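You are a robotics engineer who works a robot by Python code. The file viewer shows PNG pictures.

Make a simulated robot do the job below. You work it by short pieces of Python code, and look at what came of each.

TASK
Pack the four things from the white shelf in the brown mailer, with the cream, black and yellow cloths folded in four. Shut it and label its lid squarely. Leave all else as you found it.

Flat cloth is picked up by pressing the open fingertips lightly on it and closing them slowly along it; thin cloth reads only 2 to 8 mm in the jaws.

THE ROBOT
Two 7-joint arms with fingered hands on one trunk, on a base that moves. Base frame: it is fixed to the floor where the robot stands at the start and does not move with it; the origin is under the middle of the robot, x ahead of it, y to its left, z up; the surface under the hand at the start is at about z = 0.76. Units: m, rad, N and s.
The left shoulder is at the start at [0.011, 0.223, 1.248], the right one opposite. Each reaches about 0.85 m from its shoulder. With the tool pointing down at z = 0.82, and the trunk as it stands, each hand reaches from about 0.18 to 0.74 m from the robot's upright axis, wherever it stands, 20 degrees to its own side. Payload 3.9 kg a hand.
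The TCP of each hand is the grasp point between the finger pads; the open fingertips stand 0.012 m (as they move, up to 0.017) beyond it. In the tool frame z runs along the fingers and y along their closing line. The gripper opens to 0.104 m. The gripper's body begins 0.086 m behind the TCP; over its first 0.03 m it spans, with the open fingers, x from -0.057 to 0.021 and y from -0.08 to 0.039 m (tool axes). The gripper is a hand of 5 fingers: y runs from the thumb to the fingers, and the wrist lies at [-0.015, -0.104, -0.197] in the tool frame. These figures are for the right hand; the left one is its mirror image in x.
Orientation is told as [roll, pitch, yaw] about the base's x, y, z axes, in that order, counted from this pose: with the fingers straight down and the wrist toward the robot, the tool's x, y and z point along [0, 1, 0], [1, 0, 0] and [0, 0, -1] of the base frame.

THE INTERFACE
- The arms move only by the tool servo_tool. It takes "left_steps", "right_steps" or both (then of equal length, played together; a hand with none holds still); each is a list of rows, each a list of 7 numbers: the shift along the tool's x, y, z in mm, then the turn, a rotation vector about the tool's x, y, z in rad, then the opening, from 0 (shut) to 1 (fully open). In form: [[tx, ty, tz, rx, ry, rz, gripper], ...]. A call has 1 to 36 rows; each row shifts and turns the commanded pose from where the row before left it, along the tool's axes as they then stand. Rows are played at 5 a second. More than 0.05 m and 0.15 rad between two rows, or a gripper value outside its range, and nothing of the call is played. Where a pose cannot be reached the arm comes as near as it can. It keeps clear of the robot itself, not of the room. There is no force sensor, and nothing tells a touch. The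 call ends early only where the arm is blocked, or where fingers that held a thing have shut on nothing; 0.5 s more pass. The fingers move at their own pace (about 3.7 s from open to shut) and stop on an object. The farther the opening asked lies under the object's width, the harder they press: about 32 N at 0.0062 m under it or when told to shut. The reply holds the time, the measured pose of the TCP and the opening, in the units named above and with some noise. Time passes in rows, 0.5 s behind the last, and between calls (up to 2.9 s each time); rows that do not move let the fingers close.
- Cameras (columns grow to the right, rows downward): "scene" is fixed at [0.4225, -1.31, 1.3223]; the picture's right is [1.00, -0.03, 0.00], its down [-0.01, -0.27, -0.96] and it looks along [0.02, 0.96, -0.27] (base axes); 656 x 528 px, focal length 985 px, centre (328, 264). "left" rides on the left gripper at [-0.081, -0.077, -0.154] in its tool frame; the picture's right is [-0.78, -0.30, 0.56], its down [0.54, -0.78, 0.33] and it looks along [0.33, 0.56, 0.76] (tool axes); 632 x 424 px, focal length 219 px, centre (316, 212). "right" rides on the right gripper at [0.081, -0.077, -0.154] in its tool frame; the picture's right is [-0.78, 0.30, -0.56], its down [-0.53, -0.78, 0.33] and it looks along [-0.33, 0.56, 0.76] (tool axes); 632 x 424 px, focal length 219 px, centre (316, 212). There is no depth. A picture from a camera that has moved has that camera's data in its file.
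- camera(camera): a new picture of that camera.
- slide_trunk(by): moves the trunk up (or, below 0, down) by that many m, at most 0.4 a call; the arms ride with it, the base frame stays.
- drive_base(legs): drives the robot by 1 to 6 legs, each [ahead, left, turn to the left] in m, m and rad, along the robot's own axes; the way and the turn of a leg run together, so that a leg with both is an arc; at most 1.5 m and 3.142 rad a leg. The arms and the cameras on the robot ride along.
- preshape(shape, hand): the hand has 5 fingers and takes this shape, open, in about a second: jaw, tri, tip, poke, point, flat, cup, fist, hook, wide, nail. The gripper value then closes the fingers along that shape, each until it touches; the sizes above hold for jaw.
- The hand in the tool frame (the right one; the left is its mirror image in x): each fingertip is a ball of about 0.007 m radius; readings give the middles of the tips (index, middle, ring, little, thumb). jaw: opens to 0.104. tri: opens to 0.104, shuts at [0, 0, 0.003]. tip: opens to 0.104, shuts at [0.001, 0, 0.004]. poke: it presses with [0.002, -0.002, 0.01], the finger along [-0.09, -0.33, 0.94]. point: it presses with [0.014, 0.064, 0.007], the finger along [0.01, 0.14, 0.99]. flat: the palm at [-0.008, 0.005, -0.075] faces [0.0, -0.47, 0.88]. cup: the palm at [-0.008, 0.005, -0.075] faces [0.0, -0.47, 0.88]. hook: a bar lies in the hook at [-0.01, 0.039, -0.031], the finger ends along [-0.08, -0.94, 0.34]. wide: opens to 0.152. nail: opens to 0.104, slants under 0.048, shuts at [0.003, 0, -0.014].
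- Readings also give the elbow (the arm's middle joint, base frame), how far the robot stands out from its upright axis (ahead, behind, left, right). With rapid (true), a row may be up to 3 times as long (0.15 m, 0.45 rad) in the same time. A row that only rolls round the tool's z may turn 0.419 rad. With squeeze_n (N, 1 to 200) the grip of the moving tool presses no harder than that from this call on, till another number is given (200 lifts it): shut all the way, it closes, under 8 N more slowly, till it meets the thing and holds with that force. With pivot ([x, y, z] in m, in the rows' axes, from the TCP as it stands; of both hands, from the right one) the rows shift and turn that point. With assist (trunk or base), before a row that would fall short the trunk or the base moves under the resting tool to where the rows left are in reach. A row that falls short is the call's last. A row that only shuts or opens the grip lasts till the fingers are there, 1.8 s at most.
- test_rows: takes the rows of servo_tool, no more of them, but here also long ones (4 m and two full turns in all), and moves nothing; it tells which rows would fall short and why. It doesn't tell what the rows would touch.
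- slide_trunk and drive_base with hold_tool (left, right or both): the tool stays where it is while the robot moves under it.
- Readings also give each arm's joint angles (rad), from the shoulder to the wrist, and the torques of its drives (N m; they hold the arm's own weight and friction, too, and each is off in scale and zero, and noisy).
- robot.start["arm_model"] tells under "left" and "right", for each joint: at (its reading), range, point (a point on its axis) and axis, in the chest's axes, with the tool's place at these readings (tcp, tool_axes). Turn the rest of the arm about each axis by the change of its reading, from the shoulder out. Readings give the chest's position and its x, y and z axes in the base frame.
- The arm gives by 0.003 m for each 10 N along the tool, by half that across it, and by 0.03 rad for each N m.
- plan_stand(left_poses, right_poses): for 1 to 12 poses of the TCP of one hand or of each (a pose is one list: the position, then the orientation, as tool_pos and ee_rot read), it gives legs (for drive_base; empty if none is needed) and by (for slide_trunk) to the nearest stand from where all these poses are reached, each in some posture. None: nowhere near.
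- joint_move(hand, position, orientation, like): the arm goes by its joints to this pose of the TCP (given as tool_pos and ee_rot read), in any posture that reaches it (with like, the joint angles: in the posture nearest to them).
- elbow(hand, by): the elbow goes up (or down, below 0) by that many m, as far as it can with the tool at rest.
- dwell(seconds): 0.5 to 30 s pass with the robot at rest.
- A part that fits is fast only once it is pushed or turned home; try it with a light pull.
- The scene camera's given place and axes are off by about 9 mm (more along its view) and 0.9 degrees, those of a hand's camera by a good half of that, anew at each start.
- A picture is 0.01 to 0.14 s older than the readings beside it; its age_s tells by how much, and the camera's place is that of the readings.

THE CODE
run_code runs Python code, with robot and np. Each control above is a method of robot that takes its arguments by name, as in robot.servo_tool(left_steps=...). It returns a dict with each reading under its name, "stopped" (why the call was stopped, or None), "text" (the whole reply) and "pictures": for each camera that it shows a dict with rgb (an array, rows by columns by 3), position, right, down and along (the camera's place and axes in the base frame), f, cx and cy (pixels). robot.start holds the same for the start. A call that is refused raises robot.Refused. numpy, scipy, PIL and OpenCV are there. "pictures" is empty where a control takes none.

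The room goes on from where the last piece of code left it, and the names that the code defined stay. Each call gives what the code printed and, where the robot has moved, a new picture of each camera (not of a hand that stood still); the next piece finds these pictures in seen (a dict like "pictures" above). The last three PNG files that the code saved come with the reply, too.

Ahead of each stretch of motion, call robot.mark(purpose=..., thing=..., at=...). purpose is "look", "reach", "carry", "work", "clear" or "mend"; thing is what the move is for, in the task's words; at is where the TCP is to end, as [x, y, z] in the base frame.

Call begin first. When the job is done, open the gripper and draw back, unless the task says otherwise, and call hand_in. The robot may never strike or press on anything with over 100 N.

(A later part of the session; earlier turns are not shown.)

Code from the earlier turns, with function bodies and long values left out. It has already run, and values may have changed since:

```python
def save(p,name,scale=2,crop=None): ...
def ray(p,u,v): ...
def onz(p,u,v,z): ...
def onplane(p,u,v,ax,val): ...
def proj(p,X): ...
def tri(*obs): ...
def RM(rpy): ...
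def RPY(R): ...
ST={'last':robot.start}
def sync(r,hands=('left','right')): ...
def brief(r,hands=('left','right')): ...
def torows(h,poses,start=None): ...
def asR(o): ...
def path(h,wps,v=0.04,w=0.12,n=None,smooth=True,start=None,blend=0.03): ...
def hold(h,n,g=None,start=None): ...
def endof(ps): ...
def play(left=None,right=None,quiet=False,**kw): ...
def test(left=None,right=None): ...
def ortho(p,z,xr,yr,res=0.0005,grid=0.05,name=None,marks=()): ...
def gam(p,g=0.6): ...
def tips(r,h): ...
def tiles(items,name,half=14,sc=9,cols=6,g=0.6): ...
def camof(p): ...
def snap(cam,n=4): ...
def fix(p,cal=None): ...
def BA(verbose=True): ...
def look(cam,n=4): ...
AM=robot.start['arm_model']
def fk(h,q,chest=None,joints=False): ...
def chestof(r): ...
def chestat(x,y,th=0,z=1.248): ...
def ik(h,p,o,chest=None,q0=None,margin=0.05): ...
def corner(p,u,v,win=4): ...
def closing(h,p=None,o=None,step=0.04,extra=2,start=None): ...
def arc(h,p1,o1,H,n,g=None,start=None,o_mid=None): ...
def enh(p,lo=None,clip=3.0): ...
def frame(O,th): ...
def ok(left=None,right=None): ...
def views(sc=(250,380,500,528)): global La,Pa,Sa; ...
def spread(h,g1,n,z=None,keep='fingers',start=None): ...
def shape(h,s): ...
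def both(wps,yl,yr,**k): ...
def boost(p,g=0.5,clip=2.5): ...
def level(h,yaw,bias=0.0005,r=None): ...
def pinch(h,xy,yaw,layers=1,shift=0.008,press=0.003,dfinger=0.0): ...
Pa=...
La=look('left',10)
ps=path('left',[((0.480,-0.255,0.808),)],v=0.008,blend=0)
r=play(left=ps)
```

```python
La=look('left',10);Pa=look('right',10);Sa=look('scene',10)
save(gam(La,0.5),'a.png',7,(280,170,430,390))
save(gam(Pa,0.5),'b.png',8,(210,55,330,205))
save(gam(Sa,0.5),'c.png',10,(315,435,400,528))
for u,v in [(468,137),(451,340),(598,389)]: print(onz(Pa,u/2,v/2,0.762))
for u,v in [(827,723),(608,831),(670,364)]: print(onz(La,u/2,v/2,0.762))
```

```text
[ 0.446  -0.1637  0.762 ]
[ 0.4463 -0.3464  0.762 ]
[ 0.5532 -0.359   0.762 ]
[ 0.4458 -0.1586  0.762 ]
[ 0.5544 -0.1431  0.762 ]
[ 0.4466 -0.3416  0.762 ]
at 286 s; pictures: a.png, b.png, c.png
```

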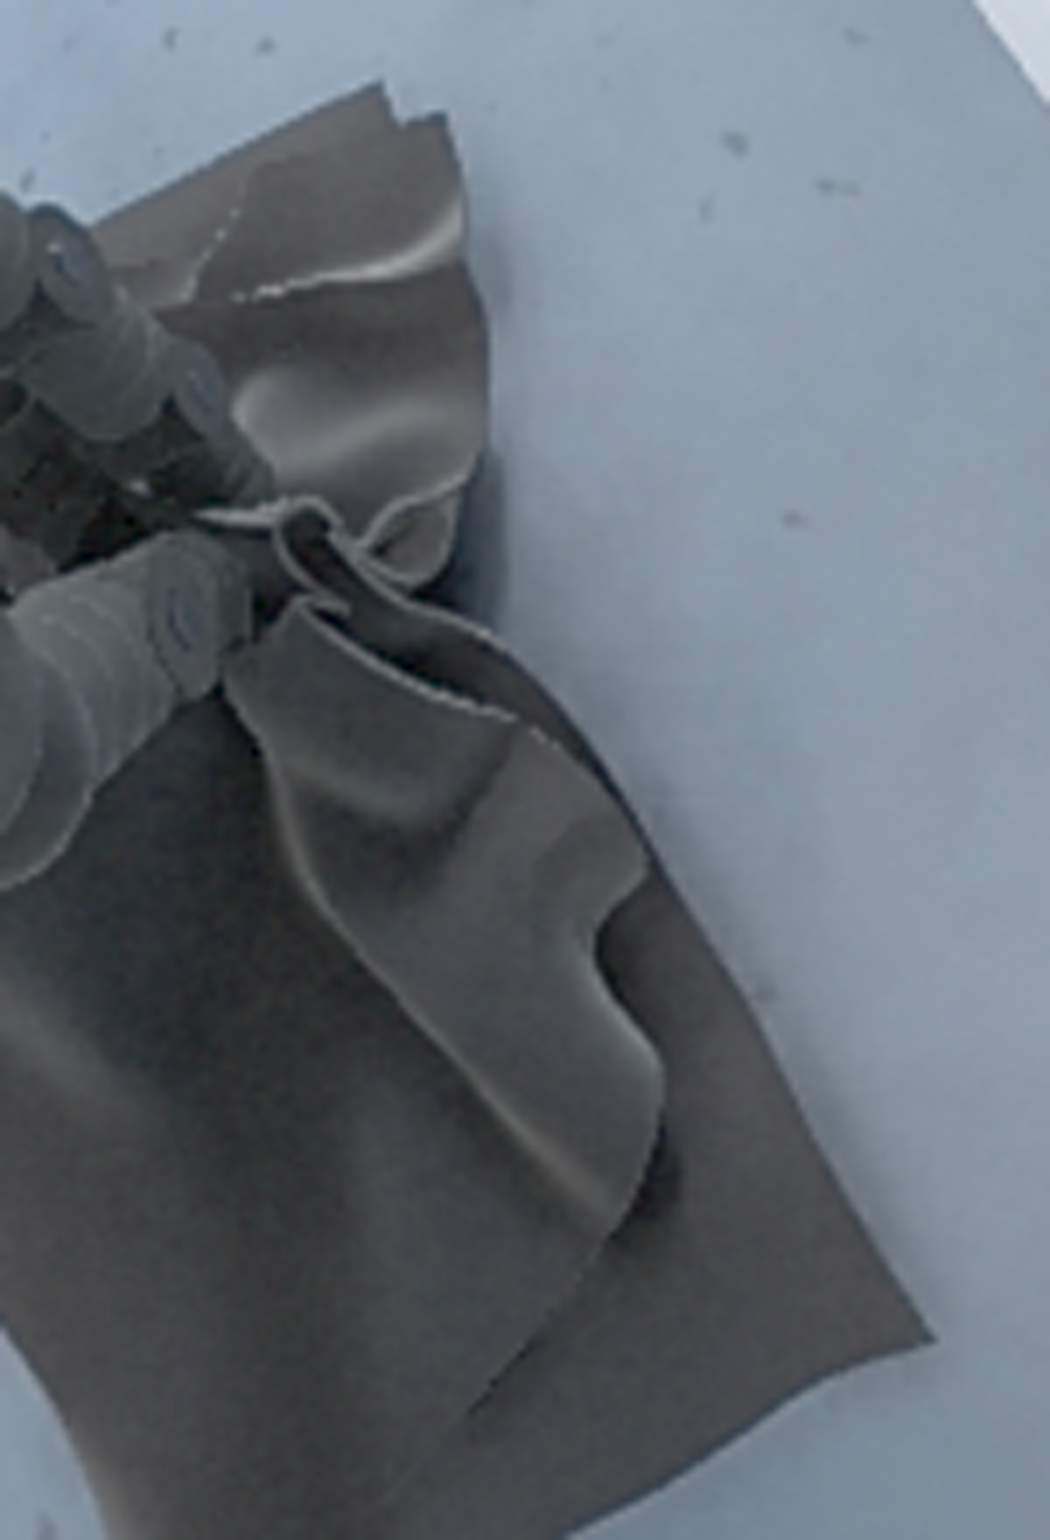

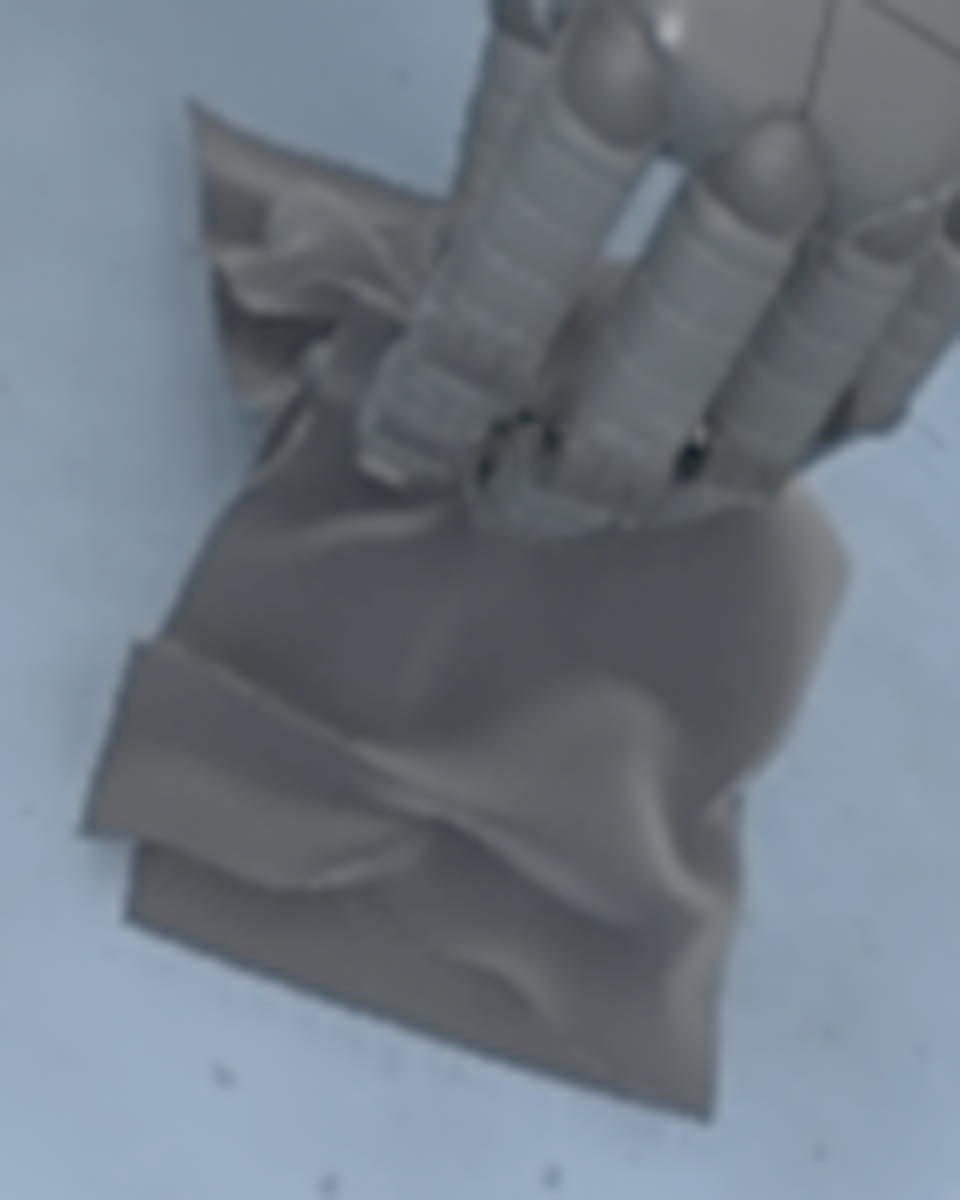

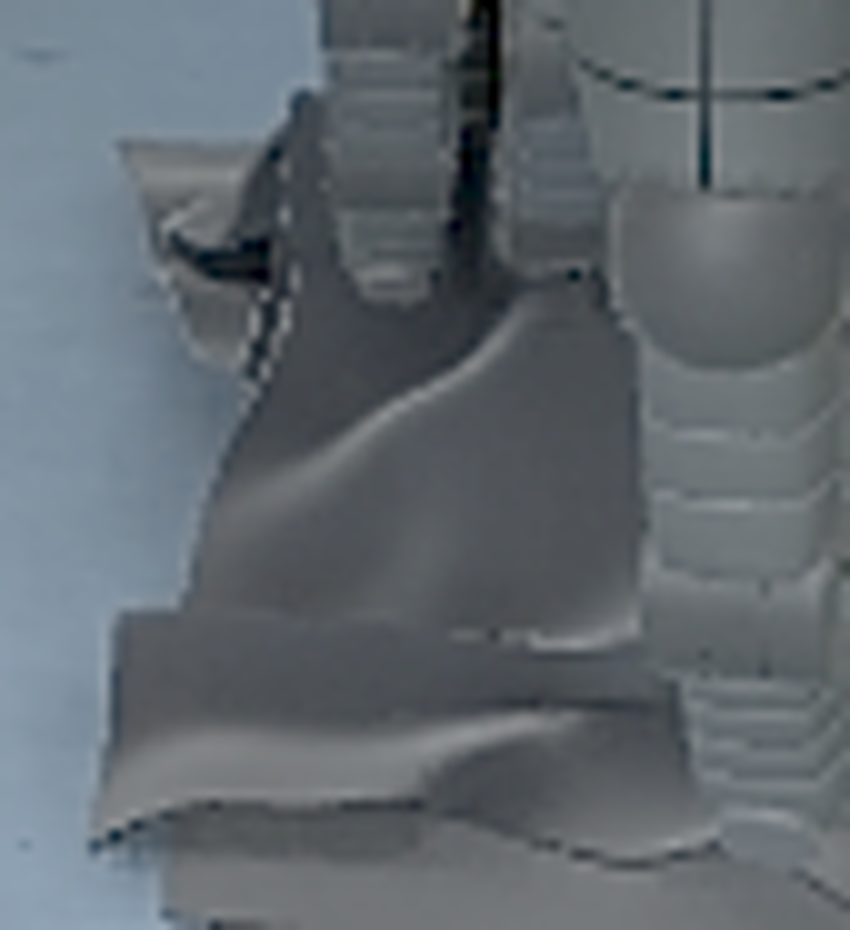

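```python
robot.mark(purpose='work',thing='black cloth: second fold, lift by the middle',at=[0.485,-0.255,0.862])
ps=path('left',[((0.485,-0.255,0.862),)],v=0.010,blend=0)
r=play(left=ps)
La=look('left',6);Pa=look('right',6);Sa=look('scene',6)
save(gam(La,0.5),'a.png',6,(250,170,430,390))
save(gam(Pa,0.5),'b.png',7,(200,35,350,205))
save(gam(Sa,0.5),'c.png',8,(305,395,450,528))
```

```text
t=288.2 stopped=None base=[0.1064, -0.158, 0.01]
 left [0.4871, -0.2541, 0.8611] [0.002, -0.012, -1.531] w=0.0023 err(mm)=[ 2.1  0.9 -0.9] elbow=[0.347, 0.115, 1.016]
at 288 s; pictures: scene, left, a.png, b.png, c.png
```

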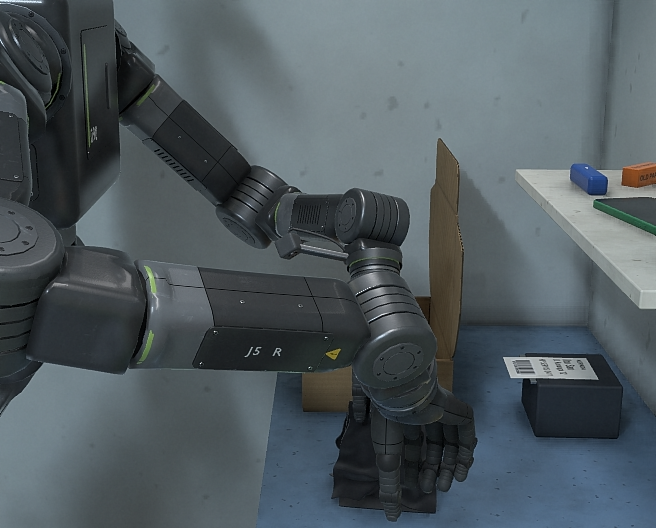

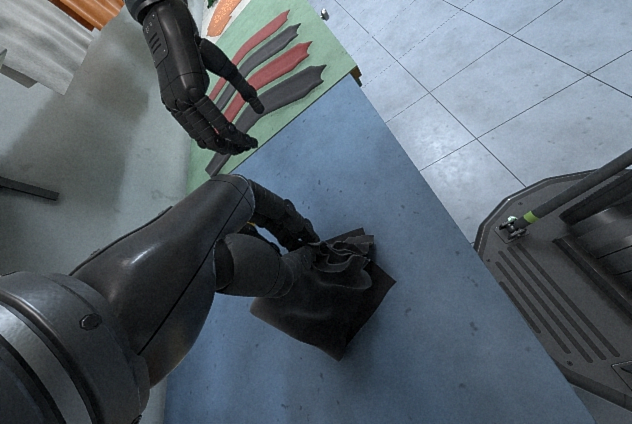

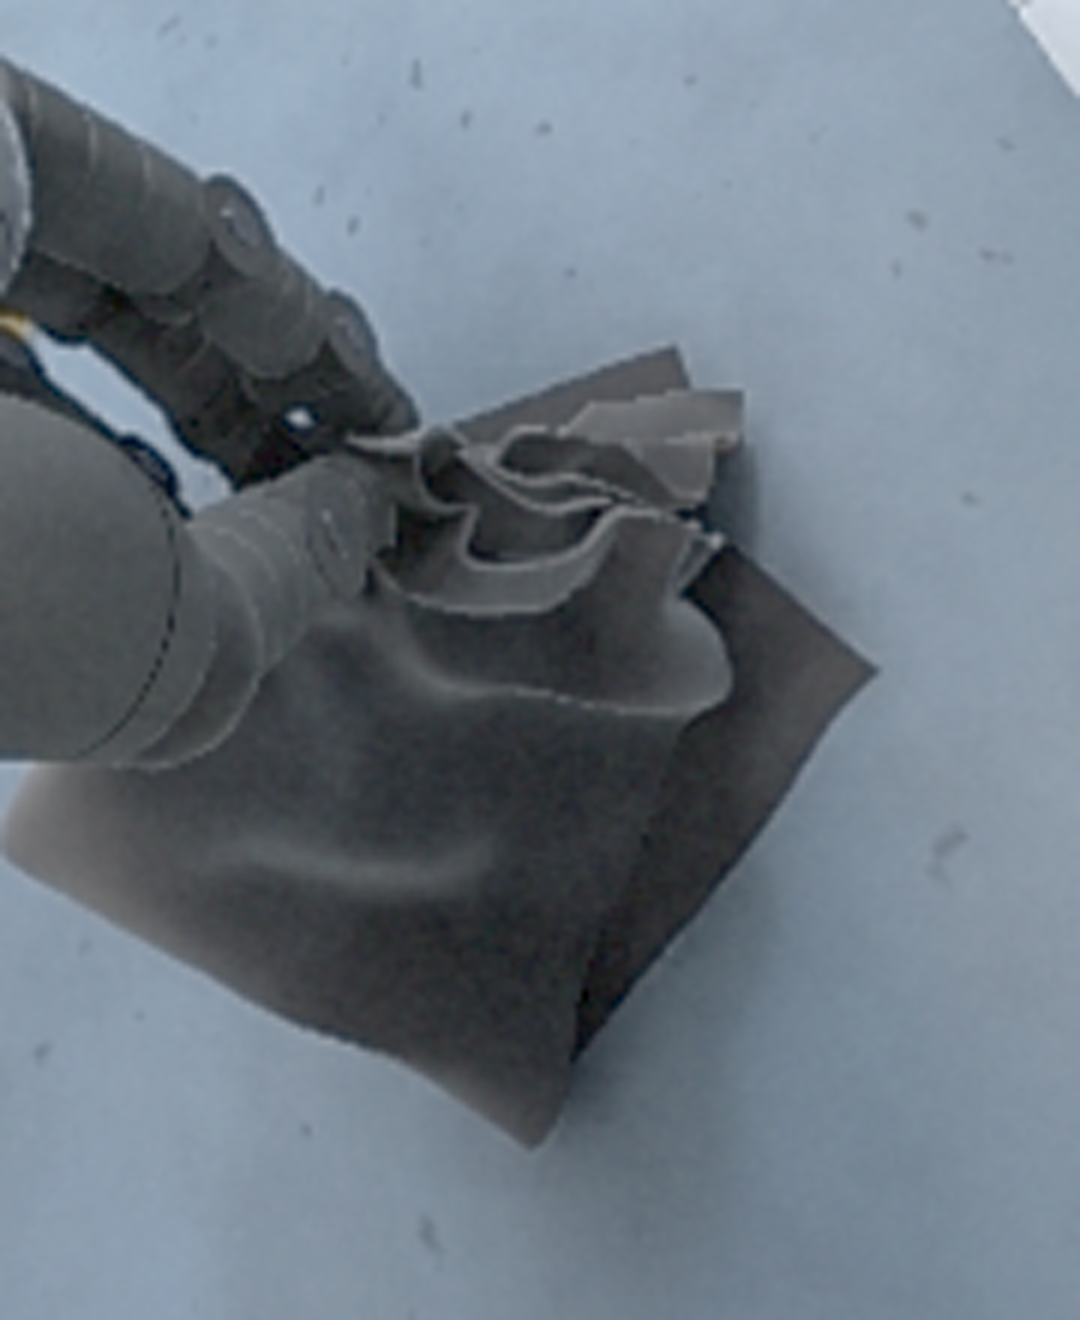

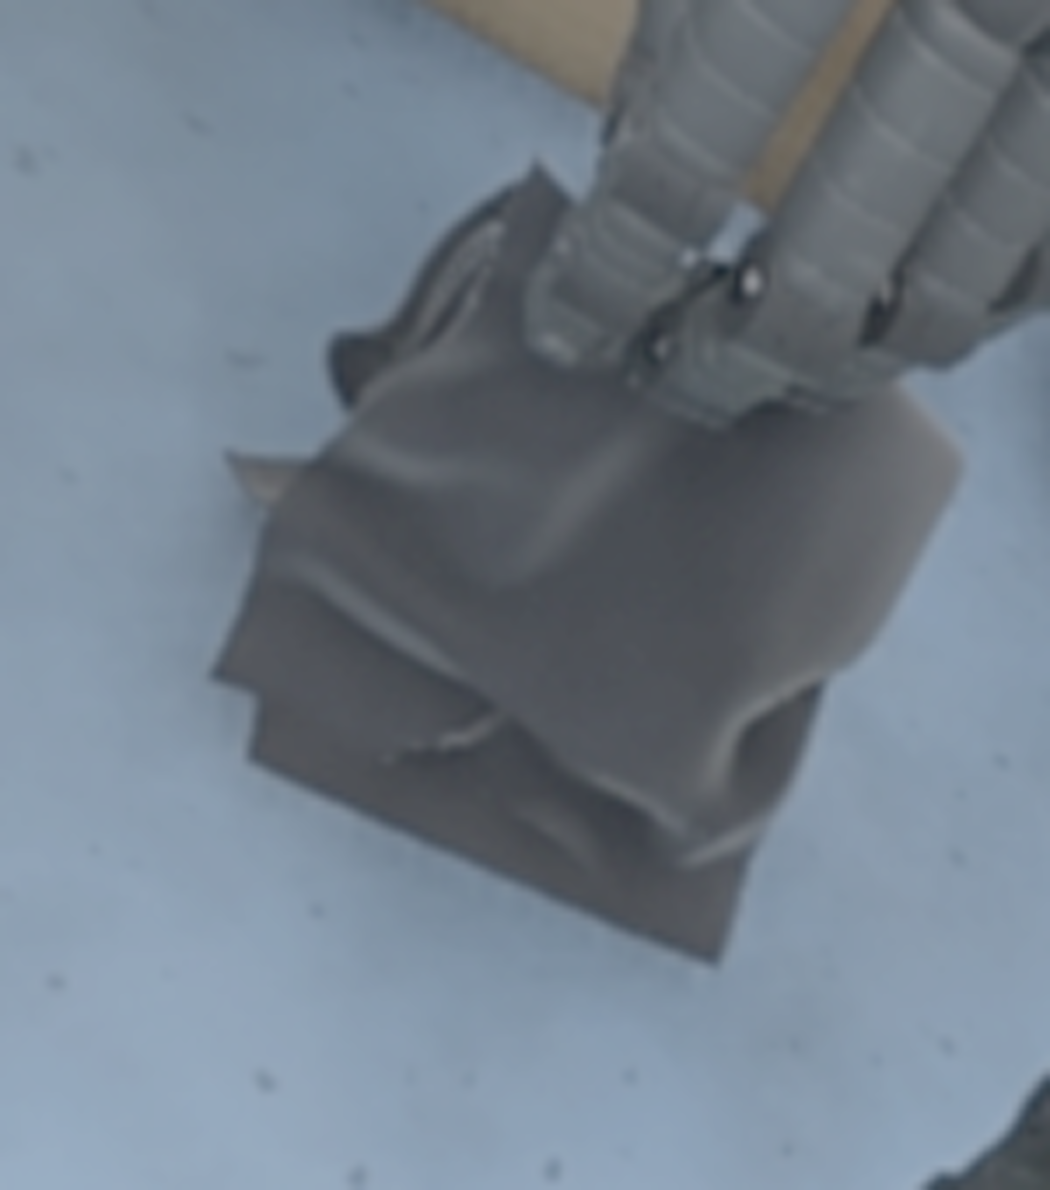

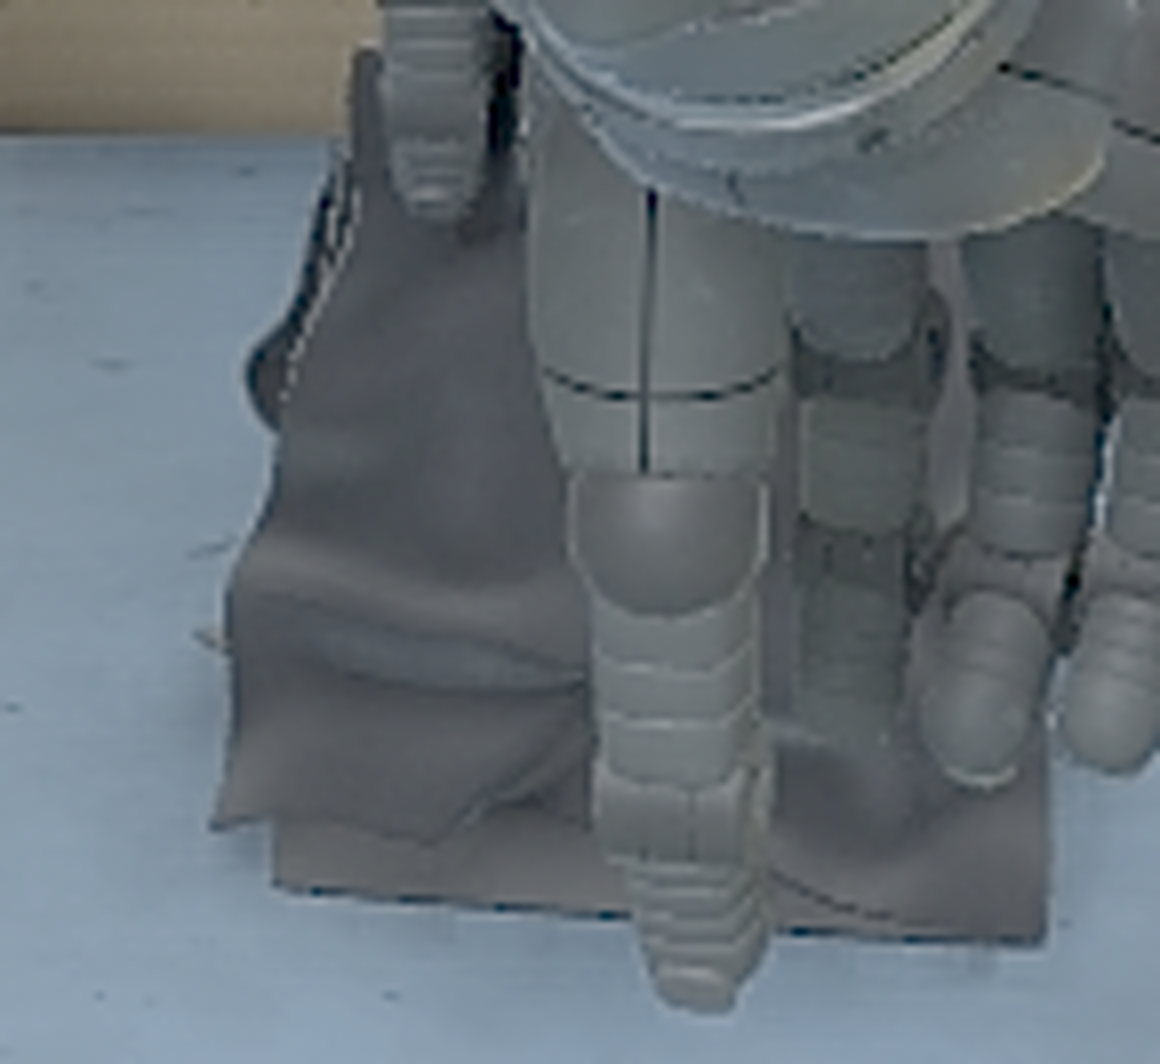

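```python
robot.mark(purpose='work',thing='black cloth: second fold, lift by the middle',at=[0.487,-0.25,0.945])
ps=path('left',[((0.487,-0.25,0.945),)],v=0.014,blend=0)
r=play(left=ps)
La=look('left',6);Pa=look('right',6);Sa=look('scene',6)
save(gam(La,0.5),'a.png',6,(250,170,430,390))
save(gam(Pa,0.5),'b.png',7,(200,5,370,185))
save(gam(Sa,0.5),'c.png',6,(305,305,470,528))
```

```text
t=290.0 stopped=None base=[0.1064, -0.158, 0.01]
 left [0.4886, -0.249, 0.9443] [0.002, -0.012, -1.532] w=0.0023 err(mm)=[ 1.6  1.  -0.7] elbow=[0.372, 0.118, 1.045]
at 291 s; pictures: scene, left, a.png, b.png, c.png
```

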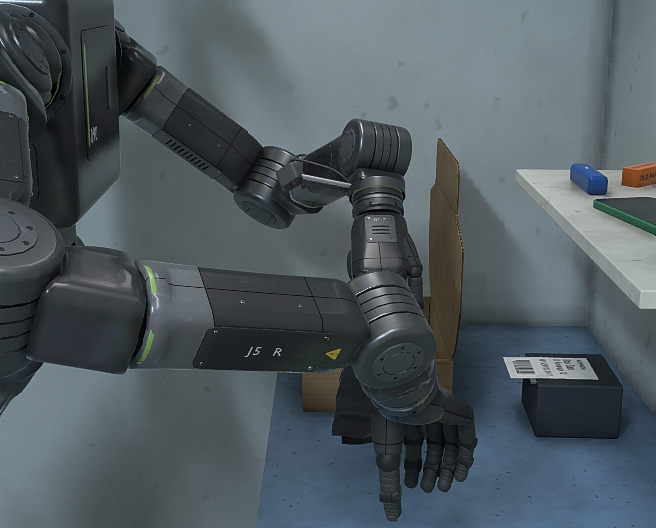

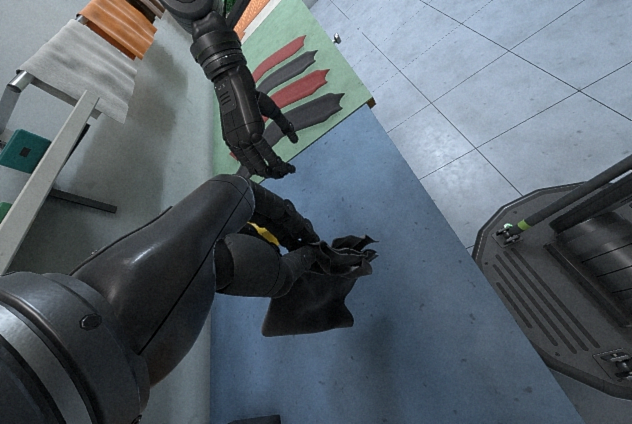

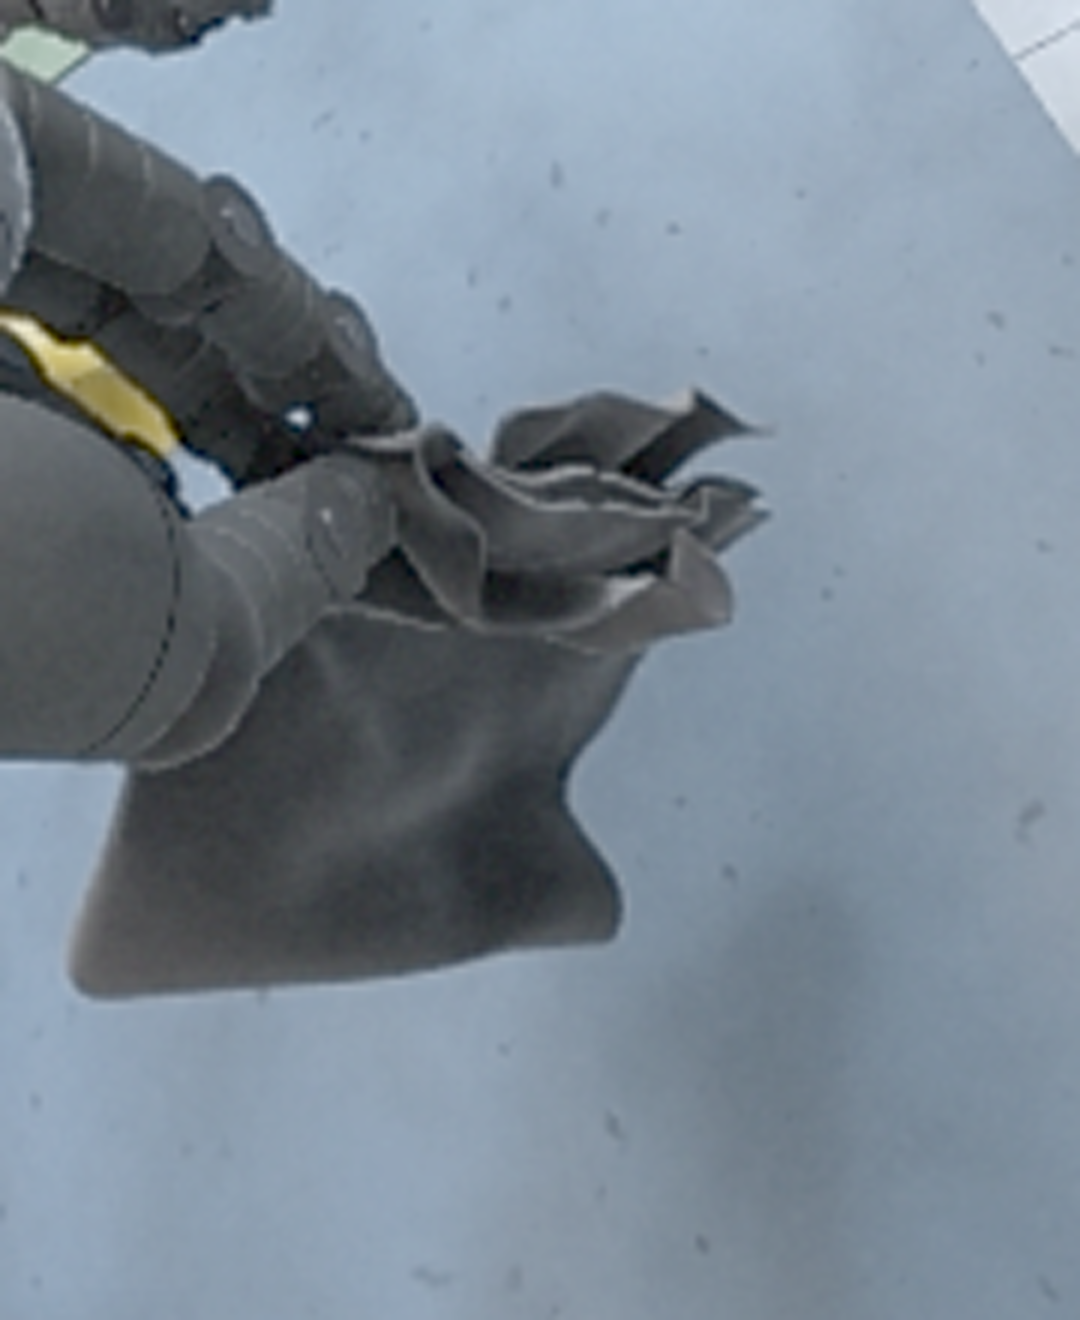

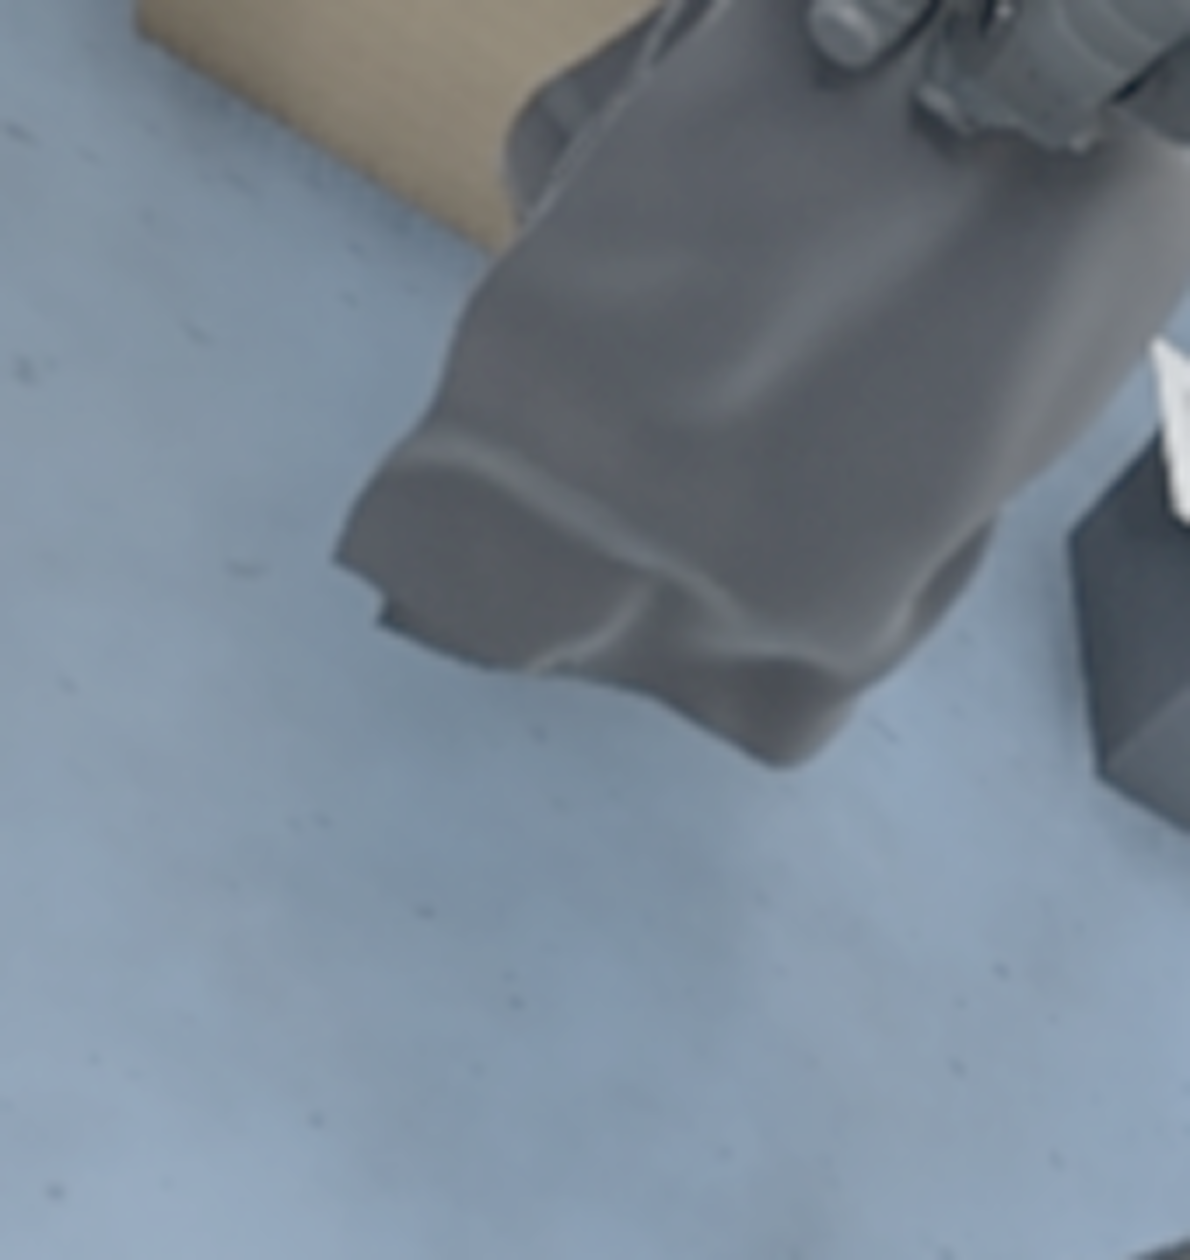

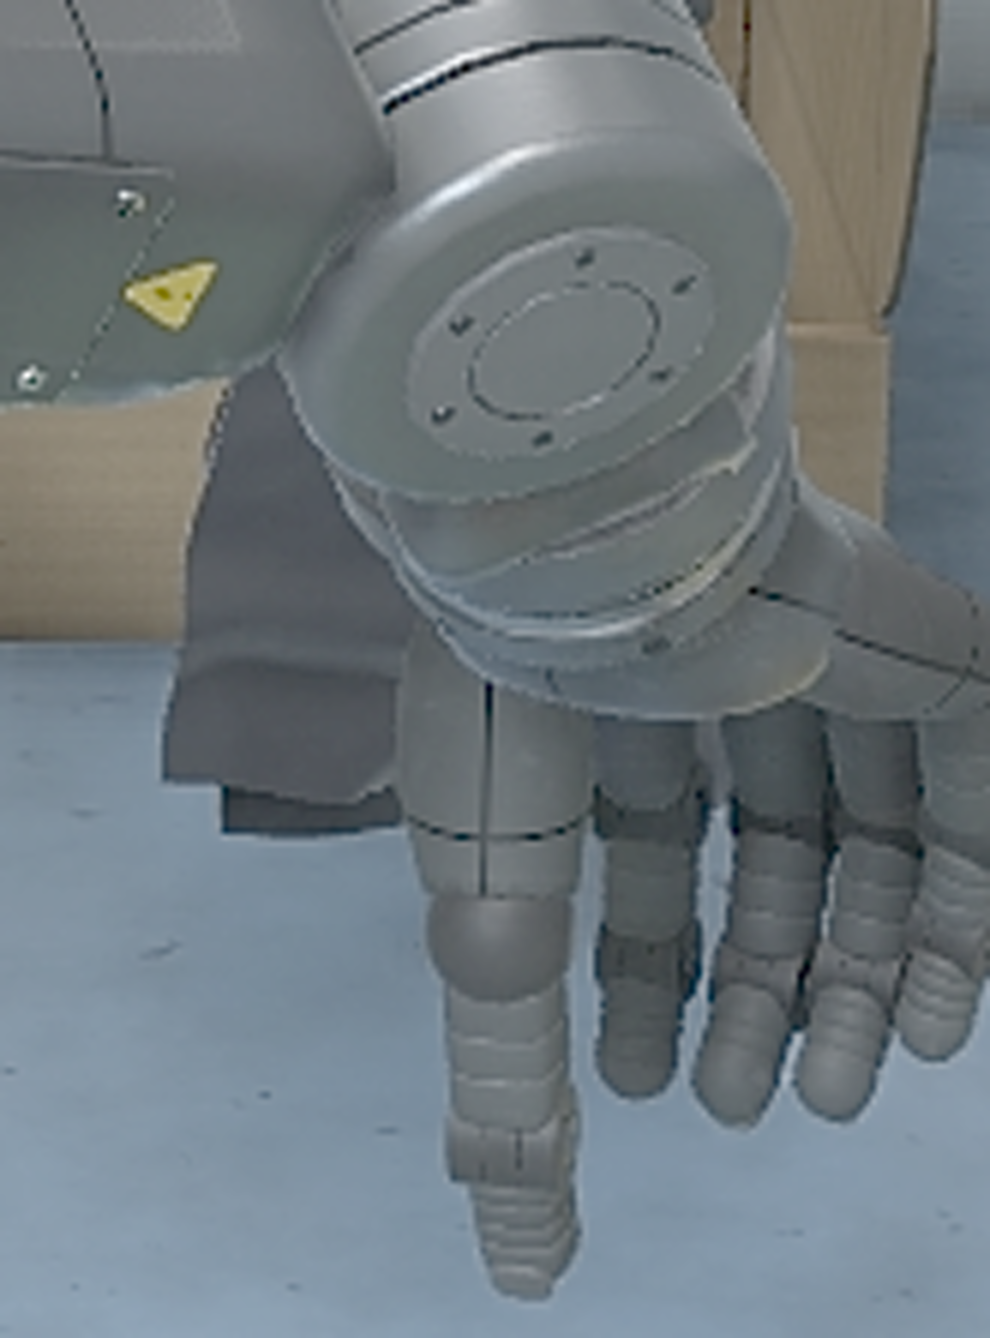

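```python
print(tri((Pa,247.9,84.4),(Sa,332.2,434.7),(La,378.7,241.7)))
print(tri((Pa,254,93.9),(Sa,342,443.5)))
print(proj(La,tri((Pa,254,93.9),(Sa,342,443.5))[0]))
for u,v in [(378,255.3),(377,252.8),(352,325),(264,334)]:
    for z in (0.81,0.83,0.92): print((u,v),z,onz(La,u,v,z).round(3))
ps1=path('left',[((0.42,-0.13,0.965),(0,0,-1.1)),((0.375,0.02,0.965),(0,0,-0.5)),((0.372,0.135,0.945),(0,0,0))],v=0.03,w=0.1)
print(len(ps1),ok(left=ps1))
q=None
for p,R,g in ps1[::3]+[ps1[-1]]:
    q,e,a,el=ik('left',p,R,q0=q); print(p.round(3),e,a,el.round(3),q.round(2))
print(ST['last']['left_joint angles'], AM['left']['range'])
```

```text
(array([ 0.4494, -0.2708,  0.8338]), [array([ 0.4, -0.3]), array([0.7, 0.2]), array([ 0.8, -0.5])])
(array([ 0.4601, -0.2674,  0.8214]), [array([-0.1,  0. ]), array([ 0.1, -0.1])])
[376.4638 249.5533]
(378, 255.3) 0.81 [ 0.464 -0.264  0.81 ]
(378, 255.3) 0.83 [ 0.459 -0.257  0.83 ]
(378, 255.3) 0.92 [ 0.438 -0.228  0.92 ]
(377, 252.8) 0.81 [ 0.464 -0.267  0.81 ]
(377, 252.8) 0.83 [ 0.459 -0.26   0.83 ]
(377, 252.8) 0.92 [ 0.438 -0.23   0.92 ]
(352, 325) 0.81 [ 0.532 -0.198  0.81 ]
(352, 325) 0.83 [ 0.523 -0.196  0.83 ]
(352, 325) 0.92 [ 0.481 -0.187  0.92 ]
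(264, 334) 0.81 [ 0.686 -0.23   0.81 ]
(264, 334) 0.83 [ 0.666 -0.226  0.83 ]
(264, 334) 0.92 [ 0.575 -0.207  0.92 ]
left hand would fall short: row 10, 11, 12, 13 (row 10: joint 4 at its end (1 is at the shoulder); short by 0.025 m and 0.087 rad; the last pose is in reach with the trunk moved by -0.3 m; with assist the robot looks for a place from which the rows are in reach)
left fingertips at the last pose, as now bent (base frame): [[0.385, 0.128, 0.94], [0.383, 0.146, 0.94], [0.378, 0.164, 0.944], [0.38, 0.179, 0.956], [0.375, 0.136, 0.944]]
18 False
[ 0.481 -0.239  0.947] 0.0 0.0 [0.367 0.128 1.042] [ 0.85  0.24 -1.03  1.78  1.08 -1.32 -0.28]
[ 0.442 -0.169  0.958] 0.0 0.0 [0.326 0.192 1.028] [ 0.72  0.45 -0.95  2.13  0.93 -1.4   0.03]
[ 0.41  -0.097  0.965] 0.0 0.0 [0.273 0.254 1.029] [ 0.57  0.66 -0.83  2.4   0.81 -1.45  0.29]
[ 0.389 -0.027  0.965] 17.8 0.083 [0.176 0.171 0.943] [ 0.13  0.35 -0.22  2.46  0.67 -1.83 -0.01]
[0.374 0.042 0.961] 31.8 0.152 [0.139 0.13  0.927] [ 0.    0.2   0.16  2.46  0.63 -1.96 -0.16]
[0.373 0.107 0.95 ] 30.6 0.139 [0.122 0.092 0.921] [-0.04  0.06  0.46  2.46  0.5  -1.96 -0.28]
[0.372 0.135 0.945] 27.8 0.122 [0.124 0.072 0.92 ] [-0.03 -0.01  0.57  2.46  0.42 -1.95 -0.33]
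[0.871, 0.209, -1.037, 1.709, 1.112, -1.314, -0.349] [[-1.15192, 2.96706], [-0.40143, 2.56563], [-2.56563, 2.56563], [0.03491, 2.51327], [-2.86234, 2.86234], [-2.00713, 2.00713], [-3.00197, 3.00197]]
at 291 s; pictures: scene
```

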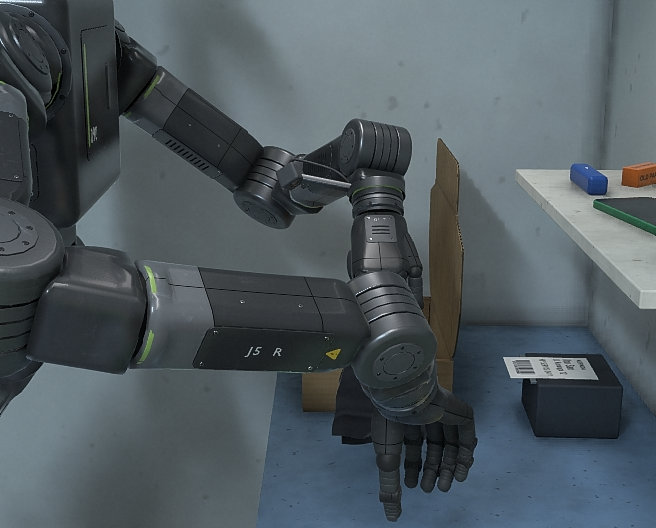

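```python
print(robot.start['text'][:2500])
for wps in ([((0.46,-0.10,0.985),(0,0,-1.1)),((0.455,0.04,0.985),(0,0,-0.5)),((0.45,0.135,0.975),(0,0,0))],
            [((0.43,-0.10,0.975),(0,0,-1.2)),((0.41,0.04,0.965),(0,0,-0.8)),((0.39,0.135,0.935),(0,0,-0.4))]):
    ps1=path('left',wps,v=0.03,w=0.1)
    print(len(ps1),ok(left=ps1))
    q=None
    for i,(p,R,g) in enumerate(ps1):
        q,e,a,el=ik('left',p,R,q0=q)
        if i%3==0 or i==len(ps1)-1: print(p.round(3),e,a,el.round(3),q.round(2))
```

```text
time: 0.0
left_tool_pos: [0.3375, 0.2758, 0.8793]
left_ee_rot: [-0.002, 0.0, 0.0]
left_gripper_width: 0.1035
left_shape: jaw
left_fingertips: [[-0.0053, 0.0578, 0.0027], [0.0116, 0.0598, 0.0045], [0.0283, 0.0604, -0.0004], [0.0436, 0.0563, -0.0188], [-0.0002, -0.0589, 0.0024]]
left_joint angles: [-0.192, 0.201, 0.162, 2.323, 0.257, -1.496, 0.021]
left_joint torques: [3.22, 3.01, 1.27, 5.09, 0.03, 0.88, 0.09]
left_elbow: [-0.032, 0.292, 0.93]
right_tool_pos: [0.4595, -0.0871, 0.953]
right_ee_rot: [0.0, 0.002, 0.0]
right_gripper_width: 0.1037
right_shape: jaw
right_fingertips: [[0.0056, 0.0579, 0.0034], [-0.0113, 0.0591, 0.0042], [-0.0278, 0.0597, 0.0001], [-0.0432, 0.0575, -0.019], [-0.0002, -0.0587, 0.0022]]
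right_joint angles: [0.552, 0.257, -0.646, 1.99, 0.147, -1.752, 0.703]
right_joint torques: [13.21, -0.06, 4.1, 5.2, -0.54, 0.53, -0.17]
right_elbow: [0.191, -0.295, 0.984]
trunk travel left (down, up): [-0.362, 0.029]
robot x, y, heading: [-0.0009, -0.0012, -0.003]
stands out: [0.54, 0.33, 0.35, 0.36]
chest position: [-0.0289, 0.0006, 1.2479]
chest axes: [[1.0, 0.0, -0.004], [0.0, 1.0, -0.0005], [0.004, 0.0005, 1.0]]
18 True
[ 0.485 -0.237  0.948] 0.0 0.0 [0.369 0.128 1.044] [ 0.86  0.25 -1.03  1.77  1.1  -1.32 -0.3 ]
[ 0.47  -0.158  0.97 ] 0.0 0.0 [0.338 0.199 1.043] [ 0.78  0.47 -0.92  2.05  1.04 -1.38 -0.06]
[ 0.459 -0.079  0.985] 0.0 0.0 [0.294 0.264 1.055] [ 0.69  0.7  -0.79  2.26  1.01 -1.4   0.15]
[ 0.457 -0.01   0.985] 0.0 0.0 [0.243 0.312 1.073] [ 0.55  0.9  -0.65  2.37  0.93 -1.36  0.36]
[0.454 0.055 0.983] 0.0 0.0 [0.193 0.35  1.106] [ 0.38  1.09 -0.51  2.43  0.85 -1.3   0.59]
[0.451 0.111 0.978] 0.0 0.0 [0.158 0.371 1.143] [ 0.2   1.25 -0.39  2.45  0.75 -1.26  0.86]
[0.45  0.135 0.975] 0.0 0.0 [0.147 0.379 1.163] [ 0.12  1.32 -0.34  2.45  0.71 -1.24  0.99]
16 True
[ 0.482 -0.238  0.947] 0.0 0.0 [0.368 0.128 1.043] [ 0.86  0.25 -1.03  1.77  1.1  -1.32 -0.3 ]
[ 0.453 -0.162  0.963] 0.0 0.0 [0.334 0.2   1.04 ] [ 0.77  0.47 -0.94  2.07  1.06 -1.37 -0.1 ]
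[ 0.427 -0.08   0.973] 0.0 0.0 [0.279 0.275 1.055] [ 0.64  0.74 -0.81  2.31  1.05 -1.35  0.05]
[0.415 0.006 0.967] 0.0 0.0 [0.2   0.346 1.103] [ 0.42  1.08 -0.64  2.43  1.05 -1.16  0.17]
[0.401 0.082 0.952] 1.5 0.007 [0.127 0.383 1.174] [-0.14  1.36 -0.22  2.46  0.96 -0.9   0.36]
[0.39  0.135 0.935] 0.1 0.0 [0.147 0.384 1.308] [-0.19  1.8  -0.48  2.46  0.44 -0.53  1.12]
at 291 s; pictures: scene
```

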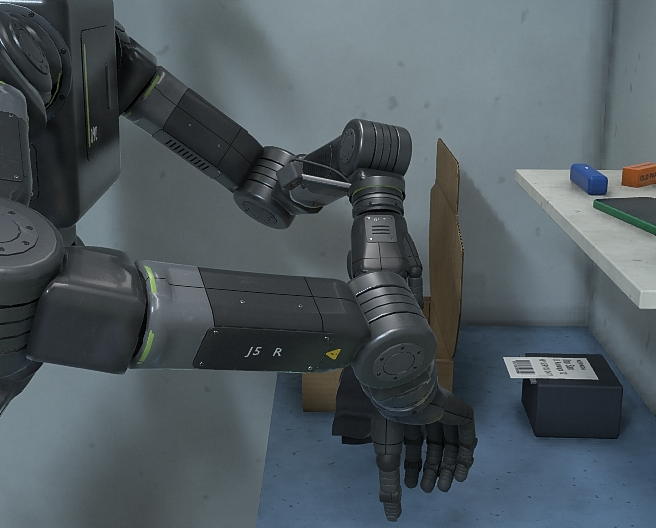

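```python
robot.mark(purpose='carry',thing='black cloth to the mailer',at=[0.38,0.135,0.935])
r=robot.drive_base(legs=[[-0.07,0,0]]); ST['last']=r; sync(r); brief(r)
ps1=path('left',[((0.385,-0.14,0.945),(0,0,-0.75)),((0.376,-0.02,0.94),(0,0,-0.1))],v=0.03,w=0.1)
if ok(left=ps1): r=play(left=ps1)
print(r['left_joint angles'], r['stands out'])
```

```text
t=292.6 stopped=None base=[0.0418, -0.1575, 0.01]
 left [0.4182, -0.2494, 0.9444] [0.002, -0.012, -1.531] w=0.0023 err(mm)=[0. 0. 0.] elbow=[0.302, 0.118, 1.045]
 right [0.4407, -0.4705, 0.8701] [0.0, -0.002, 1.103] w=0.0454 err(mm)=[0. 0. 0.] elbow=[0.133, -0.679, 1.137]
t=296.8 stopped=None base=[0.042, -0.1576, 0.01]
 left [0.3758, -0.0201, 0.9403] [-0.002, -0.003, -0.101] w=0.0021 err(mm)=[-0.2 -0.1  0.3] elbow=[0.162, 0.256, 1.006]
[0.394, 0.663, -0.775, 2.436, 0.293, -1.709, 0.923] [0.47, 0.33, 0.49, 0.6]
at 297 s; pictures: scene, right, left
```

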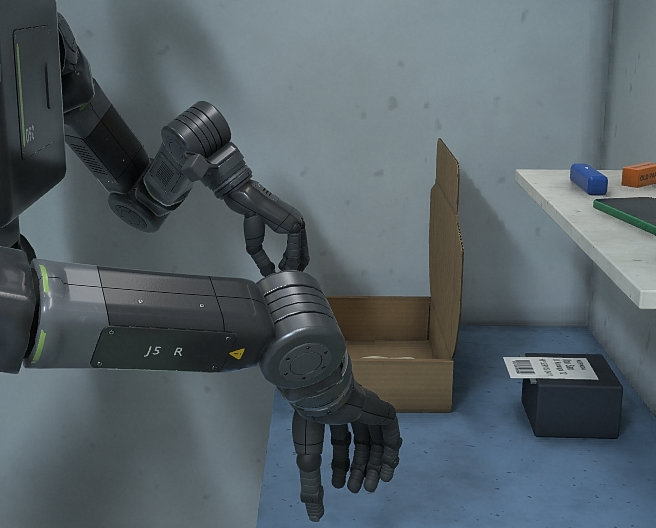

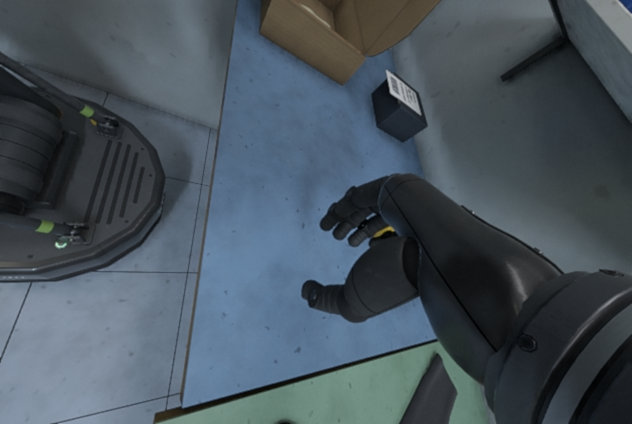

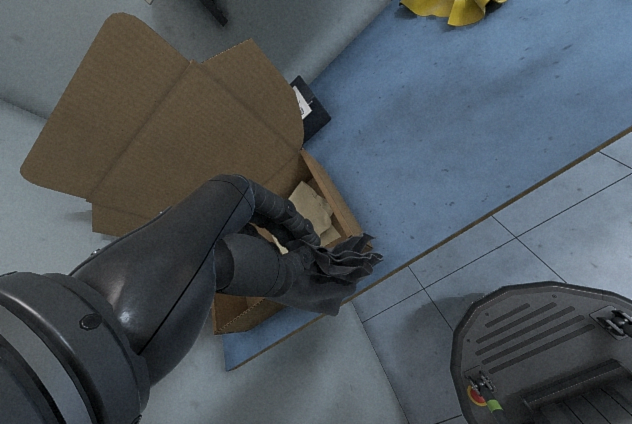

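```python
robot.mark(purpose='carry',thing='black cloth to the mailer',at=[0.376,0.135,0.93])
r=robot.elbow(hand='left',by=-0.06); ST['last']=r; brief(r,['left']); print(r['left_joint angles'], r['stands out'])
ps1=path('left',[((0.376,0.135,0.93),(0,0,0))],v=0.03,w=0.1)
q=None
for i,(p,R,g) in enumerate(ps1):
    q,e,a,el=ik('left',p,R,q0=q); print(p.round(3),e,a,el.round(3),q.round(2))
print(ok(left=ps1))
```

```text
t=298.9 stopped=None base=[0.042, -0.1576, 0.01]
 left [0.3755, -0.0211, 0.9405] [-0.002, 0.0, -0.105] w=0.0021 err(mm)=[-0.5 -1.1  0.5] elbow=[0.1159, 0.182, 0.947]
[0.169, 0.393, -0.497, 2.436, 0.138, -1.791, 0.567] [0.47, 0.33, 0.41, 0.6]
[ 0.376 -0.008  0.939] 0.0 0.0 [0.108 0.19  0.951] [ 0.15  0.42 -0.46  2.44  0.17 -1.77  0.56]
[0.376 0.016 0.938] 0.0 0.0 [0.095 0.207 0.956] [ 0.1   0.48 -0.38  2.45  0.22 -1.73  0.55]
[0.376 0.044 0.936] 0.0 0.0 [0.079 0.225 0.964] [ 0.05  0.53 -0.28  2.45  0.29 -1.68  0.53]
[0.376 0.071 0.934] 0.0 0.0 [0.063 0.242 0.972] [-0.01  0.59 -0.18  2.45  0.35 -1.62  0.51]
[0.376 0.099 0.932] 0.0 0.0 [0.047 0.255 0.981] [-0.07  0.63 -0.07  2.43  0.42 -1.57  0.48]
[0.376 0.123 0.931] 0.0 0.0 [0.034 0.265 0.989] [-0.13  0.66  0.01  2.41  0.48 -1.52  0.46]
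[0.376 0.135 0.93 ] 0.0 0.0 [0.027 0.269 0.993] [-0.15  0.68  0.06  2.4   0.5  -1.5   0.44]
True
at 300 s; pictures: scene
```

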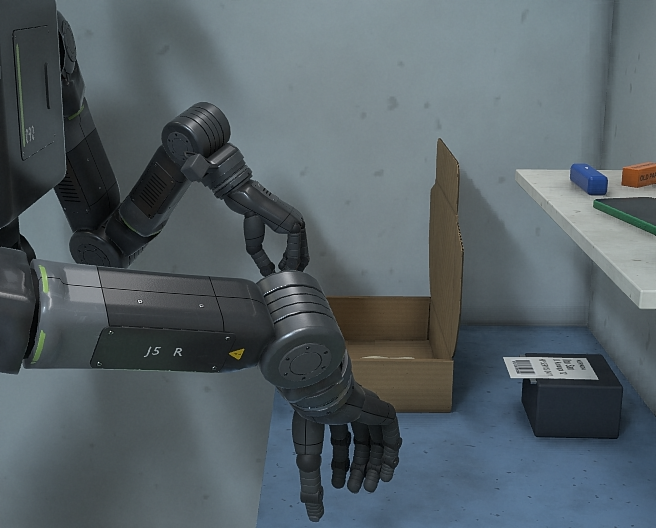

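```python
r=robot.elbow(hand='left',by=-0.014); ST['last']=r; brief(r,['left']); print(r['left_joint angles'], r['stands out'])
ps1=path('left',[((0.376,0.135,0.93),(0,0,0))],v=0.03,w=0.1)
q=None
for i,(p,R,g) in enumerate(ps1):
    q,e,a,el=ik('left',p,R,q0=q)
print(el)
if el[1]<0.245 and ok(left=ps1):
    r=play(left=ps1); print(r['left_joint angles'], r['stands out'])
    La=look('left',6); save(gam(La,0.6),'a.png',4,(180,130,480,400))
```

```text
t=300.7 stopped=None base=[0.042, -0.1576, 0.01]
 left [0.3754, -0.0213, 0.9406] [-0.002, -0.002, -0.105] w=0.0021 err(mm)=[-0.6 -1.3  0.6] elbow=[0.101, 0.152, 0.935]
[0.115, 0.293, -0.428, 2.436, 0.079, -1.799, 0.445] [0.47, 0.33, 0.38, 0.6]
[0.0277 0.2313 0.9667]
t=303.5 stopped=None base=[0.042, -0.1576, 0.01]
 left [0.3761, 0.135, 0.9304] [0.002, -0.002, -0.004] w=0.0021 err(mm)=[0.1 0.  0.4] elbow=[0.029, 0.237, 0.968]
[-0.134, 0.548, 0.112, 2.4, 0.464, -1.566, 0.318] [0.47, 0.33, 0.47, 0.6]
at 304 s; pictures: scene, left, a.png
```

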